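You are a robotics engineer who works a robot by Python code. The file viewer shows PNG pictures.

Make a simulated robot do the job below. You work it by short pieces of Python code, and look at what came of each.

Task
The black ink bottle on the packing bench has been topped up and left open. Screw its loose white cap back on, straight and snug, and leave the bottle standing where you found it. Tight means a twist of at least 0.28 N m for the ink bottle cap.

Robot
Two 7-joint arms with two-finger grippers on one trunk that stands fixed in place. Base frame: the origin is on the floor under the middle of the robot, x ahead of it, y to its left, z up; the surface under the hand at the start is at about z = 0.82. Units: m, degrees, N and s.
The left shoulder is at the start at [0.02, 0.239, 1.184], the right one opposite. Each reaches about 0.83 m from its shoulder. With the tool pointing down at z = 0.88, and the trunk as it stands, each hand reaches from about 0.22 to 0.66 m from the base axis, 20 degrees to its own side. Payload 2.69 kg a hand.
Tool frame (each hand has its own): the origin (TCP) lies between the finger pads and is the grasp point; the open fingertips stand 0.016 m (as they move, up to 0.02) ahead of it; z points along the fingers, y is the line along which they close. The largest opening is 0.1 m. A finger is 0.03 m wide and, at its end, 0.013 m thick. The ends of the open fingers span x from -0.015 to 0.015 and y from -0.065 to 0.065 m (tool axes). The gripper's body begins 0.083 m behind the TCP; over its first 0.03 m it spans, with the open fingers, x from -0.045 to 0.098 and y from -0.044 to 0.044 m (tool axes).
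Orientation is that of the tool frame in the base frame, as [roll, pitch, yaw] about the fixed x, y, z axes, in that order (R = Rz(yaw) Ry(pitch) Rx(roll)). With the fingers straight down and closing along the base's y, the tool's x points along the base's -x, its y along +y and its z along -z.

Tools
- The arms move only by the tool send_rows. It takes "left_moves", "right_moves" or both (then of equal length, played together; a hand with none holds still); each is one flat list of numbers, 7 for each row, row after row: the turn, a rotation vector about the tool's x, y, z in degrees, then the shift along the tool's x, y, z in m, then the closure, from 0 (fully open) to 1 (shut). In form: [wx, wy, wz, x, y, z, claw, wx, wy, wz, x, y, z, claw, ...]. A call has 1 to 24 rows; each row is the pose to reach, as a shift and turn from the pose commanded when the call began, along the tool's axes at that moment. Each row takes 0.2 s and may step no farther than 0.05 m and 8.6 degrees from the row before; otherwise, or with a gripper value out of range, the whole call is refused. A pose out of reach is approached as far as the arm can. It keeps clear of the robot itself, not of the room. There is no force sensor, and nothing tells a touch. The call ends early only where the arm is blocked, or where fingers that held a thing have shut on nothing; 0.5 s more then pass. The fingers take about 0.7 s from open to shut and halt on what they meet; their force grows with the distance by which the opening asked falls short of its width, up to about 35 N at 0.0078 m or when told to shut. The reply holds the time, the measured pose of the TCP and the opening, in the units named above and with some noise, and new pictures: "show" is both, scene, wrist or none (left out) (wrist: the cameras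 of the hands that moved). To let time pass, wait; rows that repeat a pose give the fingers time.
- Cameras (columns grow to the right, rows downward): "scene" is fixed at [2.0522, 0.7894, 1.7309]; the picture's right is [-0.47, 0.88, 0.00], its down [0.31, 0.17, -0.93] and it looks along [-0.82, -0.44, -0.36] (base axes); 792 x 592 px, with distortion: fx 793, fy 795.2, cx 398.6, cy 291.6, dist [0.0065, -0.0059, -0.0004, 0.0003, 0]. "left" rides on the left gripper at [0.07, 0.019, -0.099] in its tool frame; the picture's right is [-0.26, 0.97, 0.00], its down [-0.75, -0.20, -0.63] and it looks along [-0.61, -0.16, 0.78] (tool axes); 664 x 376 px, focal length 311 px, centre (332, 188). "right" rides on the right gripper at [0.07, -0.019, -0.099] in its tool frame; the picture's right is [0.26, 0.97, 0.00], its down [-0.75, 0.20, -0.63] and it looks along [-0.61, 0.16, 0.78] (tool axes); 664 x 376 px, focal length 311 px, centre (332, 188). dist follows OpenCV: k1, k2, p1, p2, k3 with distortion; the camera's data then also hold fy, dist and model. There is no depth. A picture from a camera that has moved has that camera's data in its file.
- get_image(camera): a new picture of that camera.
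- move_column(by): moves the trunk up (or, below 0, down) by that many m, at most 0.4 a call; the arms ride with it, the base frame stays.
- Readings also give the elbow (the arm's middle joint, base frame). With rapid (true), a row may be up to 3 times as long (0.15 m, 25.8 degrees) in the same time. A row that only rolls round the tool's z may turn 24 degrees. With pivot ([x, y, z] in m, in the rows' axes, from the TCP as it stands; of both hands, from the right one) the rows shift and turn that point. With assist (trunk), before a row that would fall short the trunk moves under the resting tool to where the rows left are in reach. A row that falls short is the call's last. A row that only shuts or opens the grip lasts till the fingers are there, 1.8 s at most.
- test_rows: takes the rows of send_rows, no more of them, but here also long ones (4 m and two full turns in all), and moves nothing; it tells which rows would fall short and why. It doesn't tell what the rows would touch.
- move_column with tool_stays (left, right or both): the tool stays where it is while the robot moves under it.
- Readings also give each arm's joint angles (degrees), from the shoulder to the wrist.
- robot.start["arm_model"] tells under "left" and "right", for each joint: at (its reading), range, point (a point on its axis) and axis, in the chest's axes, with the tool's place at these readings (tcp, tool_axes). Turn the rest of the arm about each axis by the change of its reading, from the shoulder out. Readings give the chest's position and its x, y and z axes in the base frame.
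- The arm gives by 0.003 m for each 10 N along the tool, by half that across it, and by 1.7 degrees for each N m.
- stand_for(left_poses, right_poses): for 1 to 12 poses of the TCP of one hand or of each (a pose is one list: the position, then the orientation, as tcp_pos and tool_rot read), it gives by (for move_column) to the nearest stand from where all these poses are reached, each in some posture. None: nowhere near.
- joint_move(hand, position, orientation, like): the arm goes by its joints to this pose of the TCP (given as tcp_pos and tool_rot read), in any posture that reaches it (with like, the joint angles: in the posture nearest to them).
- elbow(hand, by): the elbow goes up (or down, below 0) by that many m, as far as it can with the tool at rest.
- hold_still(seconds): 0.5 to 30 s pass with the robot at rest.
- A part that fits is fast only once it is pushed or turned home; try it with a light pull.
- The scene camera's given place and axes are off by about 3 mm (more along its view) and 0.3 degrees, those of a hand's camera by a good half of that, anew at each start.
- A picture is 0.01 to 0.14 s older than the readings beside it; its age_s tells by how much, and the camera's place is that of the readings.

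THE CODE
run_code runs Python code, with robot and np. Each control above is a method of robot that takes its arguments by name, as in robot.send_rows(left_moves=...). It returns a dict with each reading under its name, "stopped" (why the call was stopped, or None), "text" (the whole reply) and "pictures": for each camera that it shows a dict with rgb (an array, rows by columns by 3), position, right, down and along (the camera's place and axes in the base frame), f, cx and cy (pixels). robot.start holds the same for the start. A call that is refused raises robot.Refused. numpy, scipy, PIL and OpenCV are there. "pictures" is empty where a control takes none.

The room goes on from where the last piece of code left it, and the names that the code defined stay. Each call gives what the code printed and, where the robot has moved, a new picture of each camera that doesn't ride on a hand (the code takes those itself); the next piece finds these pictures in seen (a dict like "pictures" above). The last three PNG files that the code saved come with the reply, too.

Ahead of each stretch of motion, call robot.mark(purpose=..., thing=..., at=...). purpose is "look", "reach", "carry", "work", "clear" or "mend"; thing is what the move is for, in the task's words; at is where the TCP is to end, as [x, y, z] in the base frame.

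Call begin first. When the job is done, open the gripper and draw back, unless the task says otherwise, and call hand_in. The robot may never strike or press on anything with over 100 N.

Request:
begin()

```text
The code runs in /workdir/runs/start0.
clock: 0.0
left_tcp_pos: [0.4926, 0.1194, 1.1553]
left_tool_rot: [180.0, -0.1, 180.0]
left_opening: 0.0999
left_joint angles: [151.8, -4.0, 16.9, 84.2, -5.3, -66.9, 18.8]
left_elbow: [0.1965, 0.2094, 1.4553]
right_tcp_pos: [0.4409, -0.252, 1.0955]
right_tool_rot: [-180.0, 0.0, 179.9]
right_opening: 0.1001
right_joint angles: [158.2, 0.8, -1.5, 107.0, -0.2, -50.3, -1.6]
right_elbow: [0.1671, -0.2438, 1.4729]
trunk travel left (down, up): [-0.411, 0.279]
chest position: [0.0202, 0.0004, 1.1841]
chest axes: [[0.9999, 0.0002, -0.0173], [-0.0002, 1.0, 0.0], [0.0173, 0.0, 0.9999]]
at 0 s; pictures: scene
```

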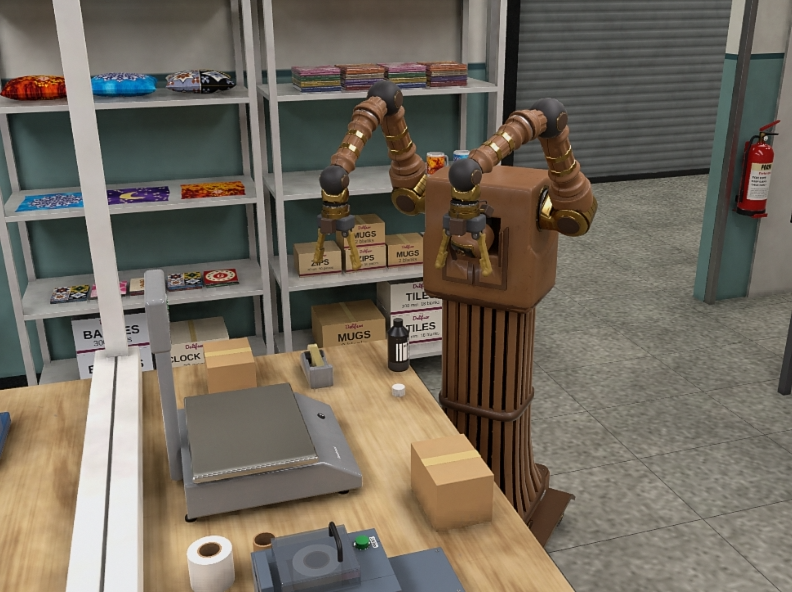

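```python
from PIL import Image
import cv2
print(robot.start.keys())
print(robot.start['arm_model'])
P={}
for c in ['scene','left','right']:
    r=robot.get_image(camera=c)
    P[c]=r['pictures'][c]
    print(c,{k:v for k,v in P[c].items() if k!='rgb'})
Image.fromarray(P['left']['rgb']).resize((1328,752),Image.LANCZOS).save('l.png')
Image.fromarray(P['right']['rgb']).resize((1328,752),Image.LANCZOS).save('r.png')
Image.fromarray(P['scene']['rgb']).crop((340,300,460,420)).resize((960,960),Image.LANCZOS).save('s.png')
```

```text
dict_keys(['stopped', 'text', 'clock', 'left_tcp_pos', 'left_tool_rot', 'left_opening', 'left_joint angles', 'left_elbow', 'right_tcp_pos', 'right_tool_rot', 'right_opening', 'right_joint angles', 'right_elbow', 'trunk travel left (down, up)', 'chest position', 'chest axes', 'pictures', 'arm_model'])
{'left': {'at': [151.82, -3.99, 16.94, 84.2, -5.29, -66.92, 18.83], 'range': [[-66.0, 170.0], [-23.0, 147.0], [-147.0, 147.0], [2.0, 144.0], [-164.0, 164.0], [-115.0, 115.0], [-172.0, 172.0]], 'point': [[-0.0005, 0.1698, 0.0004], [-0.0005, 0.2388, 0.0004], [0.0436, 0.2321, 0.0862], [0.1714, 0.2078, 0.273], [0.2664, 0.1784, 0.2659], [0.4452, 0.1185, 0.1925], [0.447, 0.1186, 0.1375]], 'axis': [[0.0, -1.0, 0.0], [-0.8895, 0.0, 0.4569], [-0.4558, 0.0696, -0.8874], [0.2896, 0.9543, -0.0739], [-0.8834, 0.2962, 0.3631], [-0.3223, -0.9466, -0.012], [-0.0333, -0.0014, 0.9994]], 'slides': [False, False, False, False, False, False, False], 'tcp': [0.452, 0.1188, -0.0124], 'tool_axes': [[-0.9994, -0.0002, -0.0333], [-0.0003, 1.0, 0.0014], [0.0333, 0.0014, -0.9994]]}, 'right': {'at': [158.16, 0.84, -1.53, 106.95, -0.24, -50.27, -1.59], 'range': [[-66.0, 170.0], [-23.0, 147.0], [-147.0, 147.0], [2.0, 144.0], [-164.0, 164.0], [-115.0, 115.0], [-172.0, 172.0]], 'point':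 [[-0.0005, -0.1698, 0.0004], [-0.0005, -0.2388, 0.0004], [0.034, -0.2402, 0.0908], [0.1419, -0.2443, 0.2911], [0.2352, -0.247, 0.2561], [0.395, -0.2513, 0.132], [0.3969, -0.2513, 0.0771]], 'axis': [[0.0, -1.0, 0.0], [0.9345, 0.0, -0.356], [0.3559, -0.0146, 0.9344], [0.0302, 0.9995, 0.0041], [0.7896, -0.0213, -0.6132], [-0.0276, -0.9996, -0.0008], [0.0333, -0.0001, -0.9994]], 'slides': [False, False, False, False, False, False, False], 'tcp': [0.4018, -0.2513, -0.0729], 'tool_axes': [[-0.9994, -0.0002, -0.0333], [-0.0002, 1.0, -0.0001], [0.0333, -0.0001, -0.9994]]}}
scene {'position': array([2.0522, 0.7894, 1.7309]), 'right': array([-0.4706,  0.8824,  0.    ]), 'down': array([ 0.3149,  0.168 , -0.9341]), 'along': array([-0.8242, -0.4396, -0.3569]), 'f': 793.0, 'cx': 398.6, 'cy': 291.6, 'fy': 795.2, 'dist': array([ 0.0065, -0.0059, -0.0004,  0.0003,  0.    ]), 'model': 'radial', 'age_s': 0.051}
left {'position': array([0.4226, 0.1372, 1.254 ]), 'right': array([0.2573, 0.9664, 0.0014]), 'down': array([ 0.7512, -0.2009,  0.6287]), 'along': array([ 0.6079, -0.1607, -0.7776]), 'f': 310.8, 'cx': 332.0, 'cy': 188.0, 'age_s': 0.034}
right {'position': array([ 0.3702, -0.2694,  1.1961]), 'right': array([-2.586e-01,  9.660e-01,  6.000e-04]), 'down': array([0.7511, 0.2007, 0.6289]), 'along': array([ 0.6074,  0.1631, -0.7775]), 'f': 310.8, 'cx': 332.0, 'cy': 188.0, 'age_s': 0.052}
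at 0 s; pictures: l.png, r.png, s.png
```

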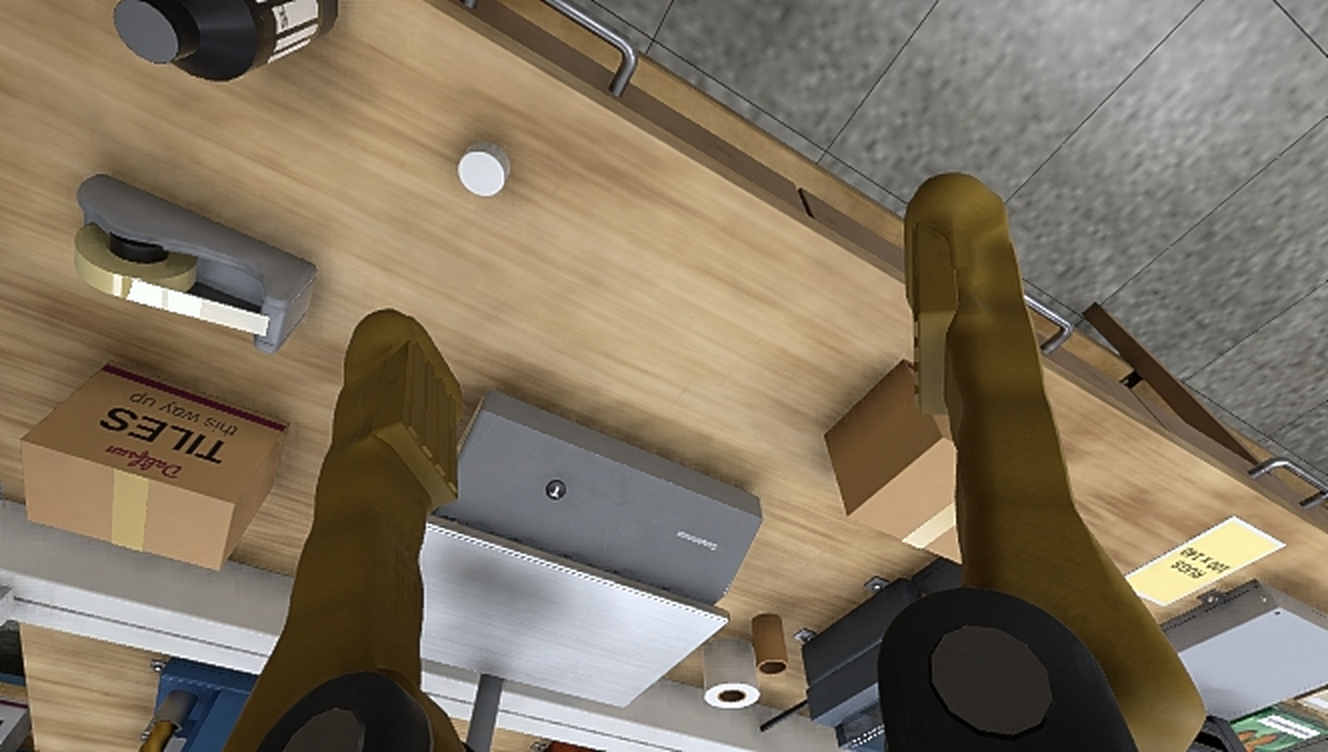

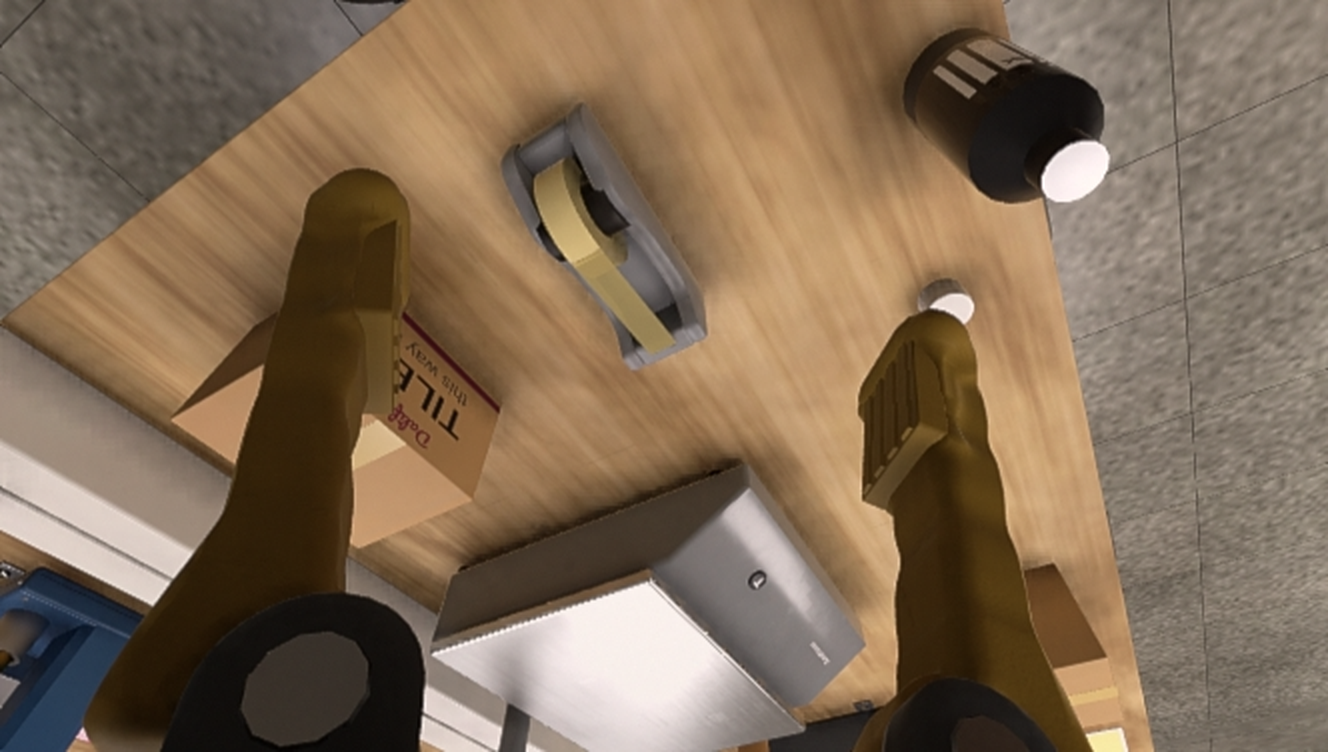

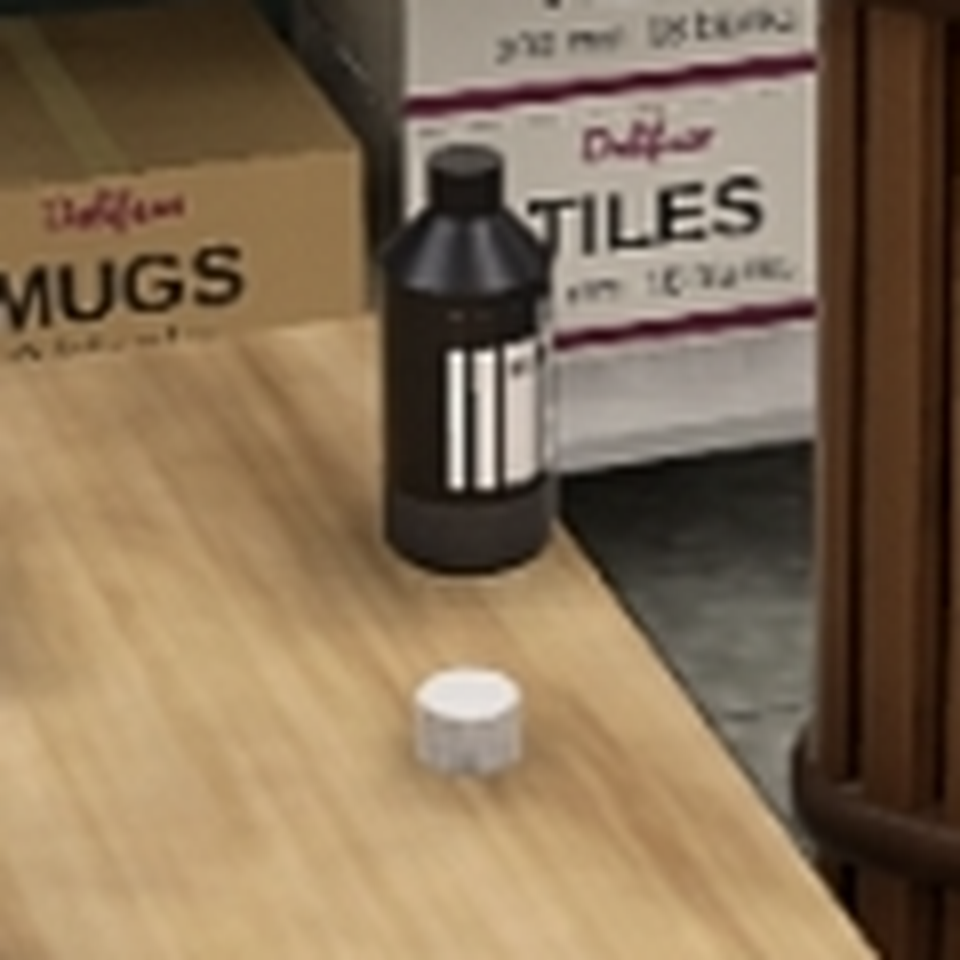

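```python
from scipy.spatial.transform import Rotation as Rot
def ray(p,u,v):
    x=(u-p['cx'])/p['f']; y=(v-p['cy'])/p.get('fy',p['f'])
    if 'dist' in p:
        K=np.array([[p['f'],0,p['cx']],[0,p['fy'],p['cy']],[0,0,1]])
        x,y=cv2.undistortPoints(np.array([[[u,v]]],float),K,np.array(p['dist']))[0,0]
    d=np.array(p['right'])*x+np.array(p['down'])*y+np.array(p['along'])
    return np.array(p['position']),d/np.linalg.norm(d)
def proj(p,X):
    X=np.atleast_2d(X)-p['position']
    z=X@p['along']; x=X@p['right']/z; y=X@p['down']/z
    if 'dist' in p:
        k1,k2,p1,p2,k3=p['dist']; r2=x*x+y*y; s=1+k1*r2+k2*r2*r2
        x,y=x*s+2*p1*x*y+p2*(r2+2*x*x), y*s+p1*(r2+2*y*y)+2*p2*x*y
    return np.stack([p['cx']+p['f']*x,p['cy']+p.get('fy',p['f'])*y],1)
def tri(rs):
    A=np.zeros((3,3));b=np.zeros(3)
    for o,d in rs:
        M=np.eye(3)-np.outer(d,d);A+=M;b+=M@o
    X=np.linalg.solve(A,b)
    return X,[np.linalg.norm(np.cross(X-o,d)) for o,d in rs]
def onz(p,u,v,z):
    o,d=ray(p,u,v);return o+d*(z-o[2])/d[2]
def crop(p,box,s,name):
    Image.fromarray(p['rgb']).crop(box).resize(((box[2]-box[0])*s,(box[3]-box[1])*s),Image.BICUBIC).save(name)
print(tri([ray(P['left'],73,15),ray(P['right'],537.5,85),ray(P['scene'],340+465/8,300+161/8)]))
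print(tri([ray(P['left'],241,86.5),ray(P['right'],475.5,153),ray(P['scene'],340+469/8,300+693/8)]))
for uv in [(470,0),(900,270),(1320,520)]: print(onz(P['left'],uv[0]/2,uv[1]/2,.82))
for uv in [(1003,0),(1148,750),(0,325),(410,0),(580,103),(503,160),(705,335),(635,370),(745,465),(863,650)]: print(uv,onz(P['right'],uv[0]/2,uv[1]/2,.82))
crop(P['left'],(40,0,280,120),5,'l.png');crop(P['right'],(430,0,580,180),6,'r.png')
```

```text
(array([ 0.41667245, -0.08703696,  0.94928047]), [np.float64(0.005124463493281786), np.float64(0.0014698933668854724), np.float64(0.004944409671724195)])
(array([ 0.54329739, -0.01936998,  0.83376018]), [np.float64(0.004900838391147048), np.float64(0.0009239457384255063), np.float64(0.004265019524569367)])
[0.45002762 0.00951434 0.82      ]
[0.7060281  0.25522036 0.82      ]
[1.14776865 0.6965952  0.82      ]
(1003, 0) [ 0.37411011 -0.08468719  0.82      ]
(1148, 750) [1.17964916 0.70803769 0.82      ]
(0, 325) [ 0.74279824 -0.67066523  0.82      ]
(410, 0) [ 0.45422185 -0.38404302  0.82      ]
(580, 103) [ 0.48172188 -0.28923875  0.82      ]
(503, 160) [ 0.5262664  -0.32861452  0.82      ]
(705, 335) [ 0.61856364 -0.17131393  0.82      ]
(635, 370) [ 0.66404175 -0.21367836  0.82      ]
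(745, 465) [ 0.74294441 -0.0955617   0.82      ]
(863, 650) [1.01373762 0.1523765  0.82      ]
at 0 s; pictures: l.png, r.png
```

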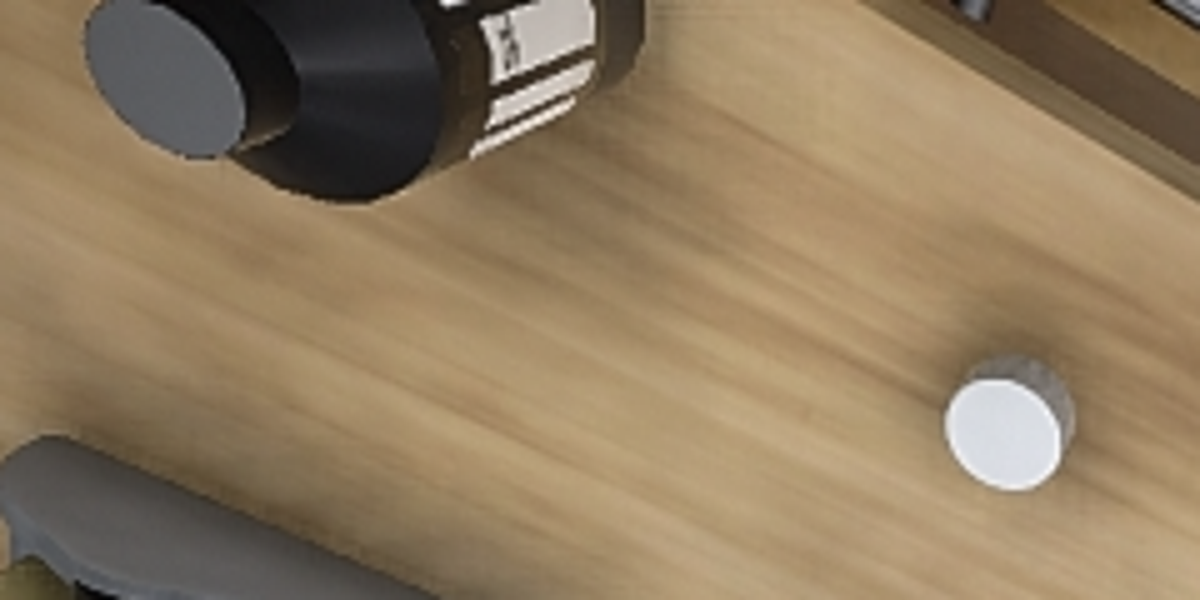

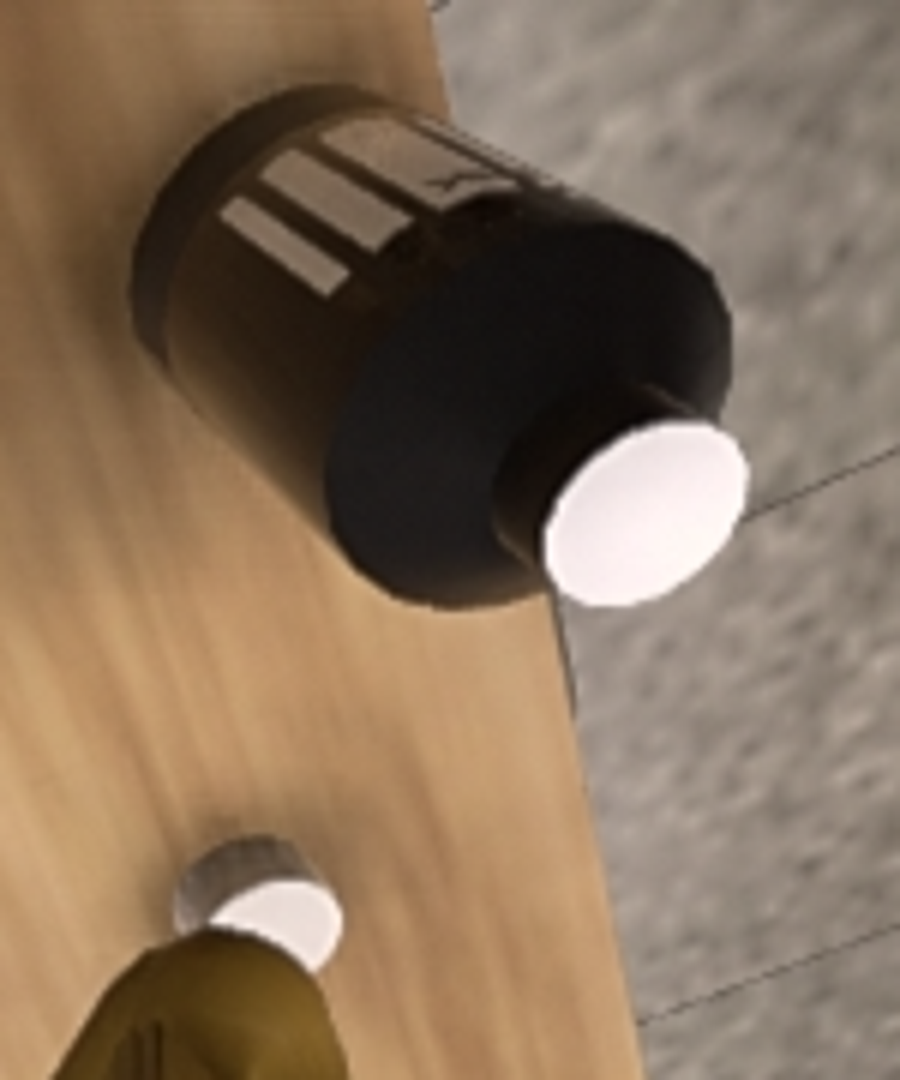

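```python
from scipy.optimize import least_squares
from scipy.ndimage import map_coordinates
def edge_pts(p,c,rmin,rmax,angs=None,sign=-1,ch=None):
    g=p['rgb'].astype(float); g=g.mean(2) if ch is None else g[...,ch]
    out=[]
    for a in (np.radians(np.arange(0,360,10)) if angs is None else np.radians(angs)):
        r=np.arange(rmin,rmax,.1); u=c[0]+r*np.cos(a); v=c[1]+r*np.sin(a)
        if v.min()<0: continue
        val=map_coordinates(g,[v,u],order=3); d=np.gradient(val)*sign; i=d.argmax()
        out.append((u[i],v[i]))
    return np.array(out)
def circ(p,pts,z,off=0.0):
    Q=np.array([onz(p,u+off,v+off,z)[:2] for u,v in pts])
    f=lambda q:np.linalg.norm(Q-q[:2],axis=1)-q[2]
    s=least_squares(f,[*Q.mean(0),.015],loss='soft_l1',f_scale=.0003)
    return s.x,np.std(s.fun)
bl=edge_pts(P['left'],(72.5,14.5),8,22,ch=2); br=edge_pts(P['right'],(537,85),8,24,ch=2)
cl=edge_pts(P['left'],(240,86.5),6,16,ch=2); cr=edge_pts(P['right'],(477,152),3,13,angs=np.arange(-170,40,10),ch=2)
for z in [.94,.945,.95,.955]: print(z,circ(P['left'],bl,z,.5),circ(P['right'],br,z,.5))
for z in [.825,.83,.835,.84,.845]: print(z,circ(P['left'],cl,z,.5),circ(P['right'],cr,z,.5))
print(tri([ray(P['left'],73.1,15),ray(P['right'],537.7,85.4)]))
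for i in range(4):
    r=robot.get_image(camera='left');print(r['text']); print(r['pictures']['left']['position'],r['pictures']['left']['along'])
```

```text
0.94 (array([ 0.41641943, -0.10071278,  0.01258337]), np.float64(0.0008884014170903642)) (array([ 0.41984985, -0.07767809,  0.01318136]), np.float64(0.00016008740795242006))
0.945 (array([ 0.4165158 , -0.09692728,  0.01238581]), np.float64(0.0008734597708905908)) (array([ 0.41888039, -0.08142121,  0.01292402]), np.float64(0.00015696056309381167))
0.95 (array([ 0.41661218, -0.09314177,  0.01218824]), np.float64(0.0008585279076514498)) (array([ 0.41791093, -0.08516433,  0.01266667]), np.float64(0.00015383380888416633))
0.955 (array([ 0.41670857, -0.08935626,  0.01199066]), np.float64(0.0008436050442084941)) (array([ 0.41694148, -0.08890744,  0.01240932]), np.float64(0.0001507071455829333))
0.825 (array([ 0.54868356, -0.02839385,  0.0159137 ]), np.float64(0.0001556492051068675)) (array([ 0.552543  , -0.0102485 ,  0.01645427]), np.float64(0.0002083256181817747))
0.83 (array([ 0.54721398, -0.02646395,  0.01572826]), np.float64(0.00015383283559073892)) (array([ 0.55008516, -0.01373991,  0.01623181]), np.float64(0.00020549413098478408))
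0.835 (array([ 0.54574441, -0.02453405,  0.01554282]), np.float64(0.0001520165727599419)) (array([ 0.54762735, -0.01723132,  0.01600938]), np.float64(0.00020266344177514138))
0.84 (array([ 0.54427484, -0.02260414,  0.01535738]), np.float64(0.00015020041378749908)) (array([ 0.54516955, -0.02072273,  0.01578696]), np.float64(0.00019983353097797384))
0.845 (array([ 0.54280527, -0.02067423,  0.01517193]), np.float64(0.0001483843621464279)) (array([ 0.54271178, -0.02421415,  0.01556456]), np.float64(0.00019700439434122067))
(array([ 0.41620271, -0.08908244,  0.95492068]), [np.float64(0.00011560638213903879), np.float64(0.0001156063821389343)])
taken
[0.4226 0.1372 1.254 ] [ 0.6079 -0.1607 -0.7776]
taken
[0.4226 0.1372 1.254 ] [ 0.6079 -0.1607 -0.7776]
taken
[0.4226 0.1372 1.254 ] [ 0.6079 -0.1607 -0.7776]
taken
[0.4226 0.1372 1.254 ] [ 0.6079 -0.1607 -0.7776]
at 0 s; pictures: none, as the robot has not moved
```

```python
def ring(c,r,z,n=72):
    a=np.linspace(0,2*np.pi,n); return np.stack([c[0]+r*np.cos(a),c[1]+r*np.sin(a),np.full(n,z)],1)
def overlay(p,curves,box,s,name):
    im=np.array(Image.fromarray(p['rgb']).crop(box).resize(((box[2]-box[0])*s,(box[3]-box[1])*s),Image.BICUBIC))
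    im=(255*(im/255.)**.7).astype(np.uint8)
    cols=[(255,0,0),(0,255,0),(0,160,255),(255,255,0),(255,0,255),(0,255,255)]
    for i,C in enumerate(curves):
        q=(proj(p,C)-box[:2])*s
        for u,v in q:
            if abs(u)<1e4 and abs(v)<1e4: cv2.circle(im,(int(u),int(v)),1,cols[i%6],-1)
    Image.fromarray(im).save(name)
B=np.array([.4168,-.0891]);C=np.array([.544,-.022])
cur=[ring(B,.0124,.955),ring(B,.0124,.939),ring(B,.027,.918),ring(B,.027,.822),ring(C,.0155,.842),ring(C,.0155,.822)]
overlay(P['left'],cur,(40,0,280,120),5,'l.png');overlay(P['right'],cur,(430,0,580,180),6,'r.png')
def Rof(rpy): return Rot.from_euler('xyz',rpy,degrees=True)
def side(az,pitch):
    a,t=np.radians([az,pitch]); z=np.array([np.cos(a)*np.cos(t),np.sin(a)*np.cos(t),-np.sin(t)]); x=np.array([np.cos(a)*np.sin(t),np.sin(a)*np.sin(t),np.cos(t)])
    return Rot.from_matrix(np.stack([x,np.cross(z,x),z],1))
def down(yaw): return Rof([180,0,yaw])
cmd={h:[np.array(robot.start[h+'_tcp_pos']),Rof(robot.start[h+'_tool_rot'])] for h in ['left','right']}
def row(h,p,R,c):
    p0,R0=cmd[h]; return [*(R0.inv()*R).as_rotvec(degrees=True),*R0.inv().apply(np.array(p)-p0),c]
Rr=side(65,8); pg=np.array([*B,.893]); pp=pg-Rr.apply([0,0,.075])
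print(Rr.as_euler('xyz',degrees=True),pp)
print(robot.test_rows(right_moves=row('right',pp+[0,0,.02],Rr,0)+row('right',pg,Rr,0))['text'])
print(robot.test_rows(left_moves=row('left',[*C,.93],down(240),.3)+row('left',[*C,.843],down(240),.3)+row('left',[*C,1.0],down(270),.3)+row('left',[*B,.98],down(300),.3))['text'])
```

```text
[180. -82.  65.] [ 0.3854121  -0.15641157  0.90343798]
every row is in reach
left hand would fall short: row 4 (row 4: the arm would meet the robot's body; short by 0.029 m and 6.0 degrees; another posture of the arm reaches the last pose; with assist the robot looks for a place from which the rows are in reach)
at 0 s; pictures: scene, l.png, r.png
```

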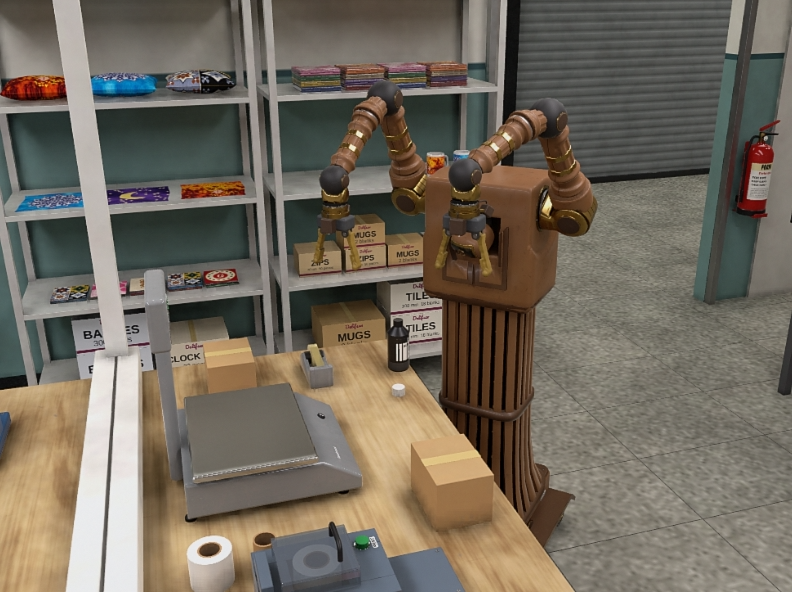

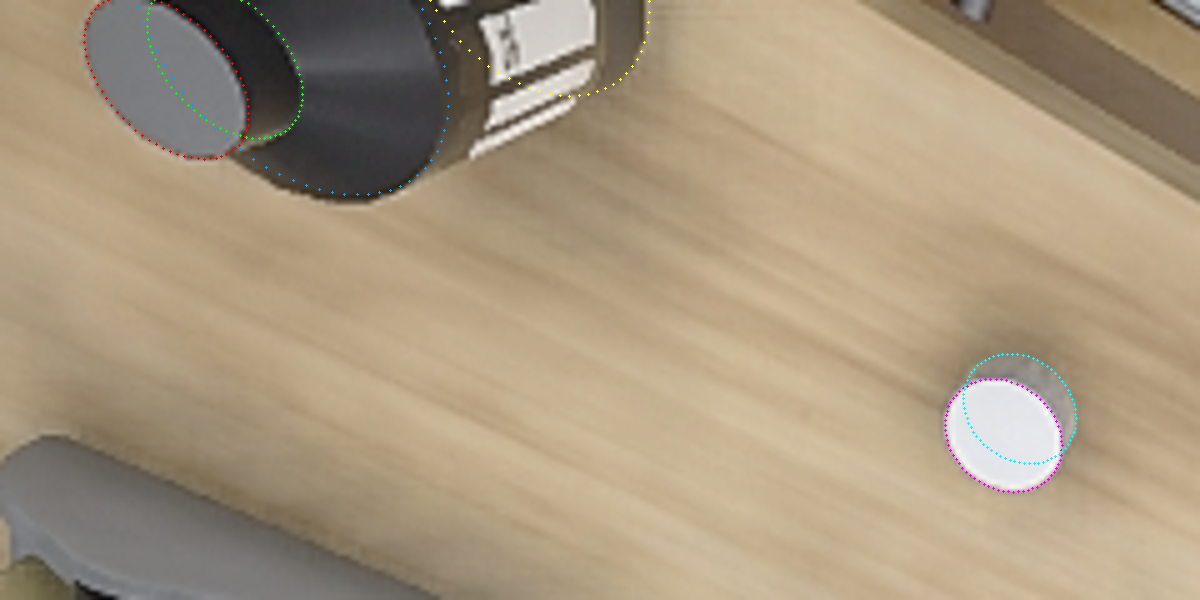

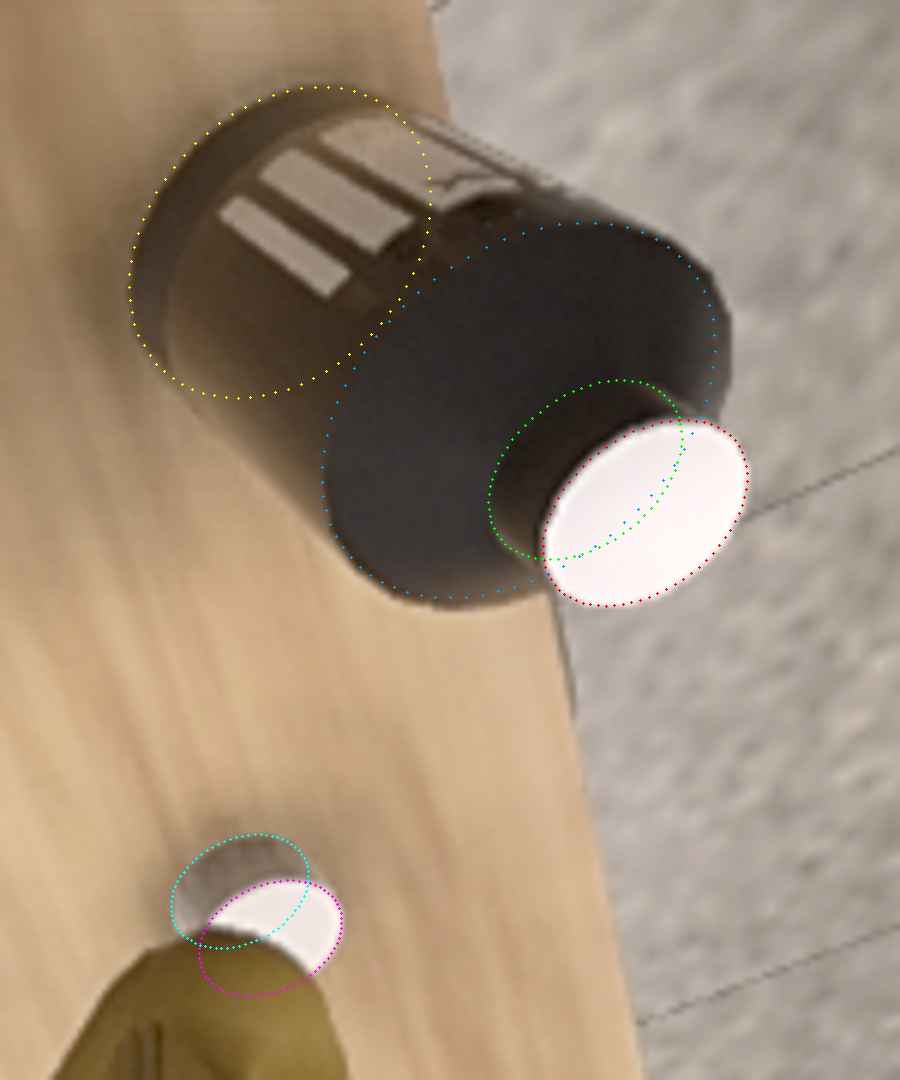

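```python
for y0,y1 in [(240,300),(270,290),(180,180)]:
    L=row('left',[*C,.93],down(y0),.3)+row('left',[*C,.843],down(y0),.3)+row('left',[*C,1.0],down((y0+y1)/2),.3)+row('left',[*B,1.0],down(y1),.3)+row('left',[*B,.96],down(y1),.3)
    Rm=row('right',pp+[0,0,.02],Rr,0)+row('right',pg,Rr,0)*4
    print(y0,y1,robot.test_rows(left_moves=L,right_moves=Rm)['text'])
# swapped roles
Rl=side(-55,8); ppl=pg-Rl.apply([0,0,.075])
L=row('left',ppl+[0,0,.02],Rl,0)+row('left',pg,Rl,0)*4
Rm=row('right',[*C,1.0],down(220),.3)+row('right',[*C,.843],down(220),.3)+row('right',[*C,1.0],down(270),.3)+row('right',[*B,1.0],down(340),.3)+row('right',[*B,.96],down(340),.3)
print(robot.test_rows(left_moves=L,right_moves=Rm)['text'])
```

```text
240 300 left hand would fall short: row 4, 5 (row 4: the arm would meet the robot's body; short by 0.034 m and 7.0 degrees; another posture of the arm reaches the last pose; with assist the robot looks for a place from which the rows are in reach)
270 290 left hand would fall short: row 4, 5 (row 4: the arm would meet the robot's body; short by 0.006 m and 0.0 degrees; another posture of the arm reaches the last pose; with assist the robot looks for a place from which the rows are in reach)
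180 180 every row is in reach
every row is in reach
at 0 s; pictures: scene
```

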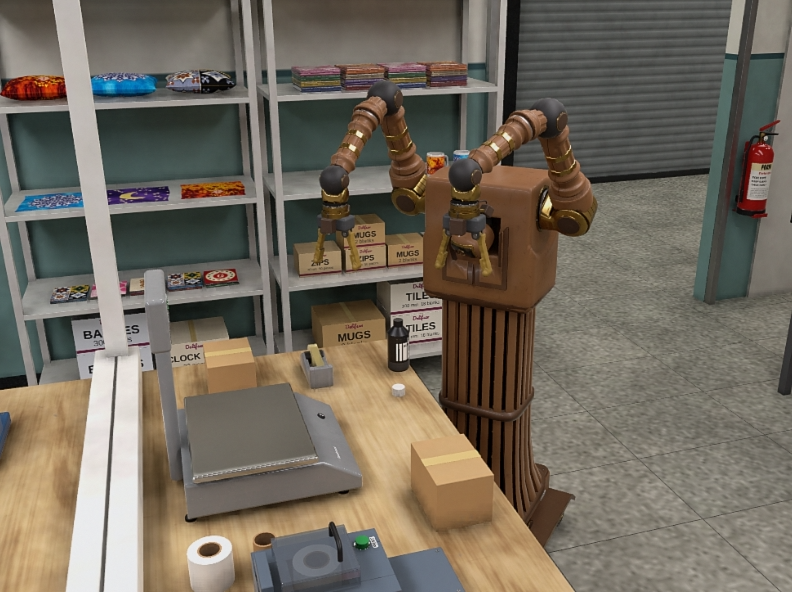

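```python
AM=robot.start['arm_model'];chp=np.array(robot.start['chest position']);chR=np.array(robot.start['chest axes']).T
def fk(h,q):
    m=AM[h];R=np.eye(3);t=np.zeros(3);pts=[]
    for i in range(7):
        p=np.array(m['point'][i]);a=np.array(m['axis'][i]);a=a/np.linalg.norm(a)
        pts.append(chp+chR@(R@p+t))
        Ri=Rot.from_rotvec(a*np.radians(q[i]-m['at'][i])).as_matrix()
        t=t+R@(p-Ri@p);R=R@Ri
    return chp+chR@(R@np.array(m['tcp'])+t),Rot.from_matrix(chR@R@np.array(m['tool_axes']).T),pts
def ik(h,p,R,q0,j3=None):
    lo,hi=np.array(AM[h]['range']).T
    def f(q):
        a,b,_=fk(h,q);return np.r_[(a-p)*1000,(b.inv()*R).as_rotvec(degrees=True)*5,(q-q0)[:6]*.01,0 if j3 is None else q[2]-j3]
    s=least_squares(f,q0,bounds=(lo,hi));return s.x.round(1),np.abs(s.fun[:6]).max().round(2),fk(h,s.x)[2][3].round(3)
print(fk('left',AM['left']['at'])[0])
for j3 in [None,20,40,60]:
    print('L',ik('left',np.array([*B,.96]),down(180),np.array(AM['left']['at']),j3))
print('Lcap',ik('left',np.array([*C,.843]),down(180),np.array(AM['left']['at'])))
print('R',ik('right',pg,Rr,np.array(AM['right']['at'])))
print('swap L',ik('left',pg,Rl,np.array(AM['left']['at'])))
print('swap R',ik('right',np.array([*B,.96]),down(180),np.array(AM['right']['at'])))
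for y1 in [280,270,260]:
    L=row('left',[*C,.93],down(y1),.3)+row('left',[*C,.843],down(y1),.3)+row('left',[*C,1.0],down(y1),.7)+row('left',[*B,1.0],down(y1),.7)+row('left',[*B,.96],down(y1),.7)
    for k in range(1,12): L+=row('left',[*B,.96],down(y1-30*k),.7)
    Rm=row('right',pp+[0,0,.02],Rr,0)+row('right',pg,Rr,0)*15
    print(y1,robot.test_rows(left_moves=L,right_moves=Rm)['text'])
L=row('left',ppl+[0,0,.02],Rl,0)+row('left',pg,Rl,0)*15
Rm=row('right',[*C,1.0],down(220),.3)+row('right',[*C,.843],down(220),.3)+row('right',[*C,1.0],down(270),.3)+row('right',[*B,1.0],down(360),.3)+row('right',[*B,.96],down(360),.3)
for k in range(1,12): Rm+=row('right',[*B,.96],down(360-30*k),.7)
print(robot.test_rows(left_moves=L,right_moves=Rm)['text'])
```

```text
[0.47191652 0.1192904  1.16388164]
L (array([127.5, -23. ,  35.6,  79.2, -21. , -48.3,  53.3]), np.float64(0.0), array([0.264, 0.097, 1.342]))
L (array([128. , -23. ,  34.7,  79.6, -19.3, -47.7,  51.8]), np.float64(2.64), array([0.264, 0.098, 1.344]))
L (array([124.8, -19.7,  40. ,  79.2, -29.7, -50.3,  58.7]), np.float64(0.0), array([0.277, 0.113, 1.335]))
L (array([110.6,  -8.1,  60. ,  79.2, -60.8, -64.1,  74.9]), np.float64(0.0), array([0.32 , 0.169, 1.282]))
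Lcap (array([ 96.8, -23. ,  12.4,  41. , -11.7, -55.9,  30.8]), np.float64(0.0), array([0.315, 0.107, 1.191]))
R (array([ 97.8,  29.8,  19.1, 108.9,  94.5, -59.4, -12.5]), np.float64(0.0), array([ 0.306, -0.39 ,  1.196]))
swap L (array([ 91.8,   2.7,  32.8, 106.9, 137.3, -65.9, -33.3]), np.float64(0.0), array([0.343, 0.239, 1.17 ]))
swap R (array([139.3, -14.3,  15. , 105. ,   1.3, -32.2,  19.6]), np.float64(0.0), array([ 0.244, -0.151,  1.401]))
280 left hand would fall short: row 15, 16 (row 15: the arm would meet the robot's body; short by 0.001 m and 53.0 degrees; another posture of the arm reaches the last pose; with assist the robot looks for a place from which the rows are in reach)
270 left hand would fall short: row 15, 16 (row 15: the arm would meet the robot's body; short by 0.0 m and 45.0 degrees; another posture of the arm reaches the last pose; with assist the robot looks for a place from which the rows are in reach)
260 left hand would fall short: row 14, 15, 16 (row 14: the arm would meet the robot's body; short by 0.0 m and 65.0 degrees; another posture of the arm reaches the last pose; with assist the robot looks for a place from which the rows are in reach)
right hand would fall short: row 4, 5, 6 (row 4: the arm would meet the robot's body; short by 0.009 m and 17.0 degrees; another posture of the arm reaches the last pose; with assist the robot looks for a place from which the rows are in reach)
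at 0 s; pictures: scene
```

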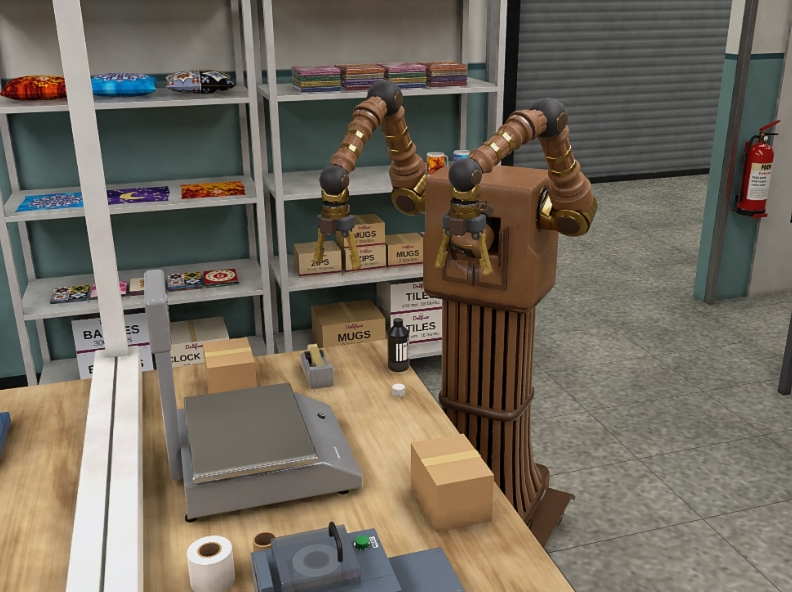

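```python
for az in [-55,-70]:
  Rl=side(az,8); ppl=pg-Rl.apply([0,0,.075])
  for y0,y1 in [(300,340),(330,350),(300,330)]:
    Rm=row('right',[*C,.93],down(y0-20),.3)+row('right',[*C,.843],down(y0),.3)+row('right',[*C,.98],down((y0+y1)/2),.7)+row('right',[*B,1.0],down(y1),.7)+row('right',[*B,.96],down(y1),.7)
    ys=np.linspace(y1,0,13)[1:]
    for y in ys: Rm+=row('right',[*B,.96],down(y),.7)
    L=row('left',ppl+[0,0,.02],Rl,0)+row('left',pg,Rl,0)+row('left',pg,Rl,.45)*15
    print(az,y0,y1,robot.test_rows(left_moves=L,right_moves=Rm)['text'])
print(proj(P['scene'],[robot.start['left_tcp_pos'],robot.start['right_tcp_pos'],[*B,.955],[*C,.842]]))
overlay(P['scene'],[np.array([robot.start['left_tcp_pos'],robot.start['right_tcp_pos']])+[0,s,-.016] for s in (-.056,.056)]+cur,(300,200,520,420),5,'s.png')
```

```text
-55 300 340 right hand would fall short: row 17 (row 17: the arm would meet the robot's body; short by 0.0 m and 21.0 degrees; another posture of the arm reaches the last pose; with assist the robot looks for a place from which the rows are in reach)
-55 330 350 right hand would fall short: row 17 (row 17: the arm would meet the robot's body; short by 0.0 m and 21.0 degrees; another posture of the arm reaches the last pose; with assist the robot looks for a place from which the rows are in reach)
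-55 300 330 right hand would fall short: row 17 (row 17: the arm would meet the robot's body; short by 0.0 m and 21.0 degrees; another posture of the arm reaches the last pose; with assist the robot looks for a place from which the rows are in reach)
-70 300 340 right hand would fall short: row 17 (row 17: the arm would meet the robot's body; short by 0.0 m and 21.0 degrees; another posture of the arm reaches the last pose; with assist the robot looks for a place from which the rows are in reach)
-70 330 350 right hand would fall short: row 17 (row 17: the arm would meet the robot's body; short by 0.0 m and 21.0 degrees; another posture of the arm reaches the last pose; with assist the robot looks for a place from which the rows are in reach)
-70 300 330 right hand would fall short: row 17 (row 17: the arm would meet the robot's body; short by 0.0 m and 21.0 degrees; another posture of the arm reaches the last pose; with assist the robot looks for a place from which the rows are in reach)
[[462.00946655 262.19329347]
 [335.29925161 256.49975466]
 [396.40418452 316.19171953]
 [396.02993947 382.47025386]]
at 0 s; pictures: scene, s.png
```

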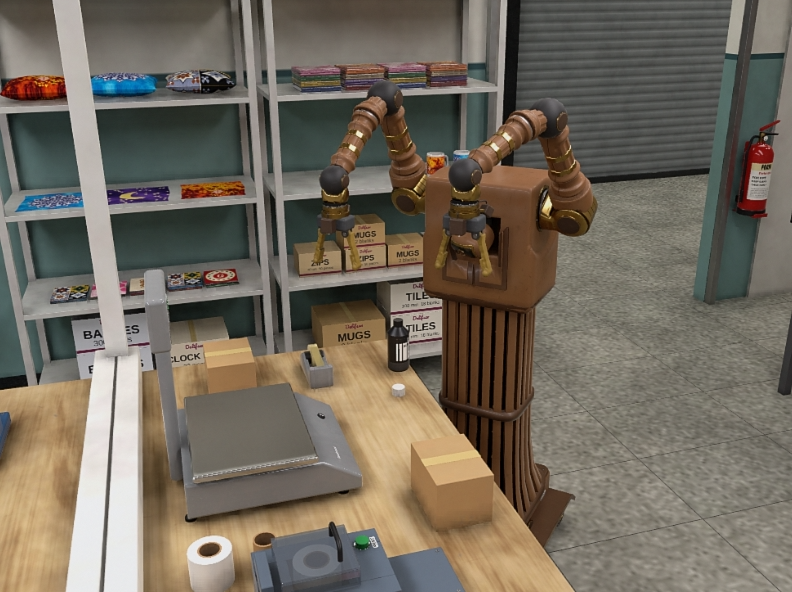

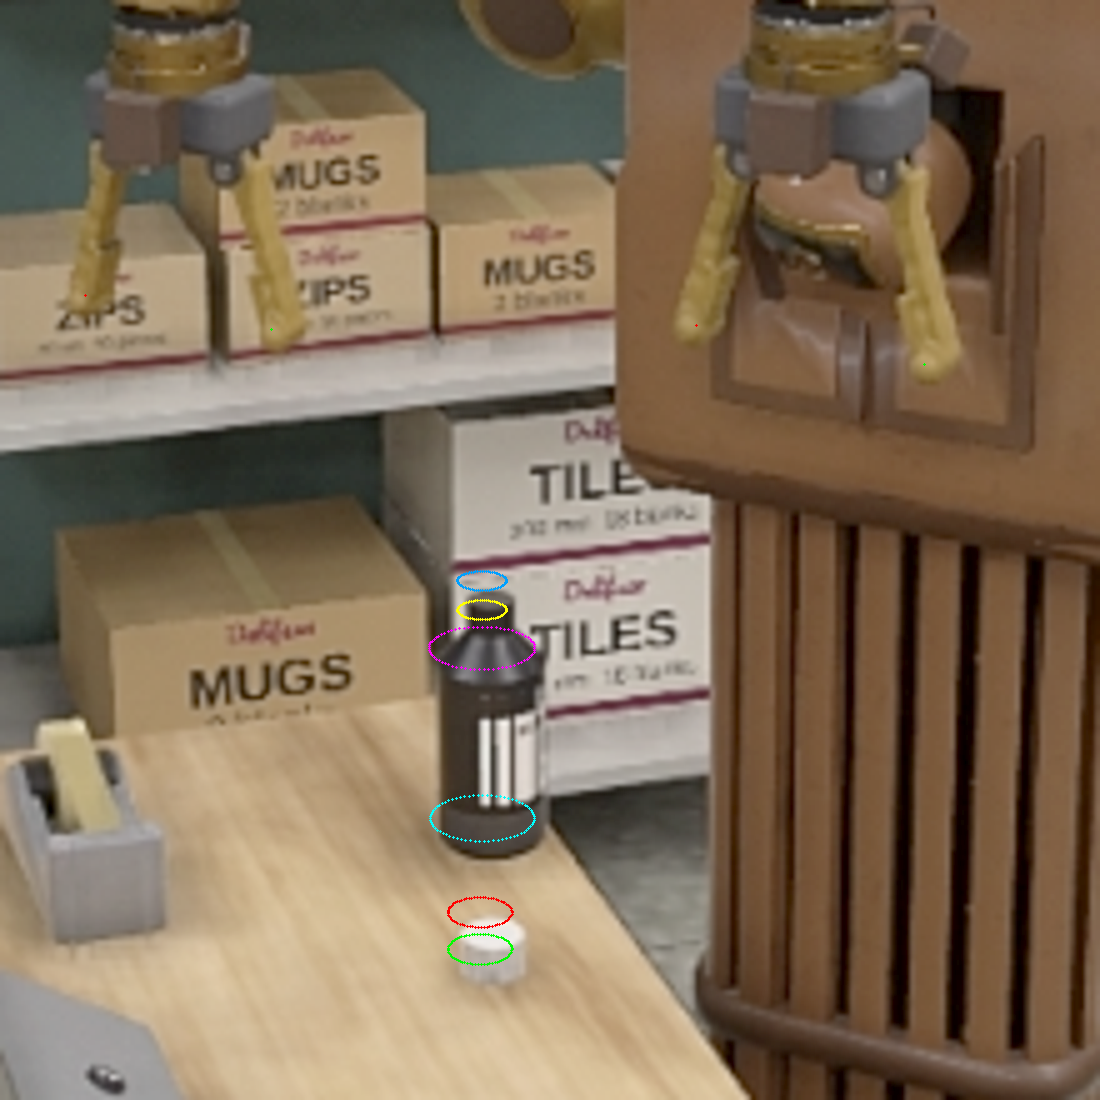

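```python
LOG=[]
def ease(n,k=3):
    v=np.minimum(np.minimum(np.arange(1,n+1),np.arange(n,0,-1))/(k+.5),1.); return np.cumsum(v)/v.sum()
clw={'left':0.,'right':0.}
def path(h,p1,R1,c1,n,via=(),k=3):
    p0,R0=cmd[h]; rv=(R0.inv()*R1).as_rotvec(); out=[]
    for s in ease(n,k):
        pts=[p0,*[np.array(v) for v in via],np.array(p1)]
        while len(pts)>1: pts=[(1-s)*a+s*b for a,b in zip(pts[:-1],pts[1:])]
        out.append((pts[0],R0*Rot.from_rotvec(rv*s),clw[h]+(c1-clw[h])*s))
    return out
def send(left=None,right=None,test=False,show='none'):
    kw={}
    for h,pa in (('left',left),('right',right)):
        if pa: kw[h+'_moves']=[float(x) for p,R,c in pa for x in row(h,p,R,c)]
    if test: return robot.test_rows(**kw)['text']
    r=robot.send_rows(show=show,**kw)
    for h,pa in (('left',left),('right',right)):
        if pa: cmd[h]=[np.array(pa[-1][0]),pa[-1][1]]; clw[h]=pa[-1][2]
    print(r['text'],'| stopped:',r['stopped'])
    pics={c:robot.get_image(camera=c)['pictures'][c] for c in ('left','right')}
    LOG.append((r,pics,{h:list(cmd[h]) for h in cmd}))
    for h in cmd: print(h,'err mm',((np.array(r[h+'_tcp_pos'])-cmd[h][0])*1000).round(1),'deg',(Rof(r[h+'_tool_rot'])*cmd[h][1].inv()).as_rotvec(degrees=True).round(2))
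    return r,pics
Rl=side(-58,8); ppl=pg-Rl.apply([0,0,.07])
Lp=path('left',ppl,Rl,.12,22,via=[ppl-Rl.apply([0,0,.07])+[0,0,.02]],k=2)
Rp=path('right',[*C,.89],down(315),.42,22,via=[[*C,1.03]],k=2)
t=send(Lp,Rp,test=True);print(t)
if 'every row' in t:
    robot.mark(purpose='reach',thing='white cap (right hand) and black ink bottle (left hand)',at=[*map(float,C),.89])
    r,pc=send(Lp,Rp)
    cur=[ring(B,.0124,.955),ring(B,.0124,.94),ring(B,.0275,.921),ring(B,.027,.822),ring(C,.0155,.842),ring(C,.0155,.822)]
    overlay(pc['left'],cur,(0,0,664,376),2,'l.png');overlay(pc['right'],cur,(0,0,664,376),2,'r.png')
```

```text
every row is in reach
clock: 5.8
left_tcp_pos: [0.3784, -0.0288, 0.9008]
left_tool_rot: [179.7, -81.7, -57.3]
left_opening: 0.0883
left_joint angles: [16.1, 35.4, 121.5, 121.7, 7.4, 16.6, 23.9]
left_elbow: [0.1153, 0.4074, 0.9199]
right_tcp_pos: [0.5396, -0.0211, 0.8906]
right_tool_rot: [179.9, 0.1, -44.8]
right_opening: 0.0591
right_joint angles: [110.0, -8.5, 31.3, 65.7, -34.9, -51.4, -92.6]
right_elbow: [0.3287, -0.1753, 1.2672]
left joints allow a turn about the tool's z of: [340.0, -210.0]
right joints allow a turn about the tool's z of: [100.0, -80.0]
trunk travel left (down, up): [-0.411, 0.279]
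chest position: [0.02, 0.0005, 1.1841]
chest axes: [[0.9999, -0.0001, -0.0172], [0.0001, 1.0, 0.0], [0.0172, 0.0, 0.9999]] | stopped: None
left err mm [-1.7  1.5 -1.9] deg [0.23 0.2  0.4 ]
right err mm [-4.4  0.9  0.6] deg [-0.    0.14  0.2 ]
at 6 s; pictures: scene, l.png, r.png
```

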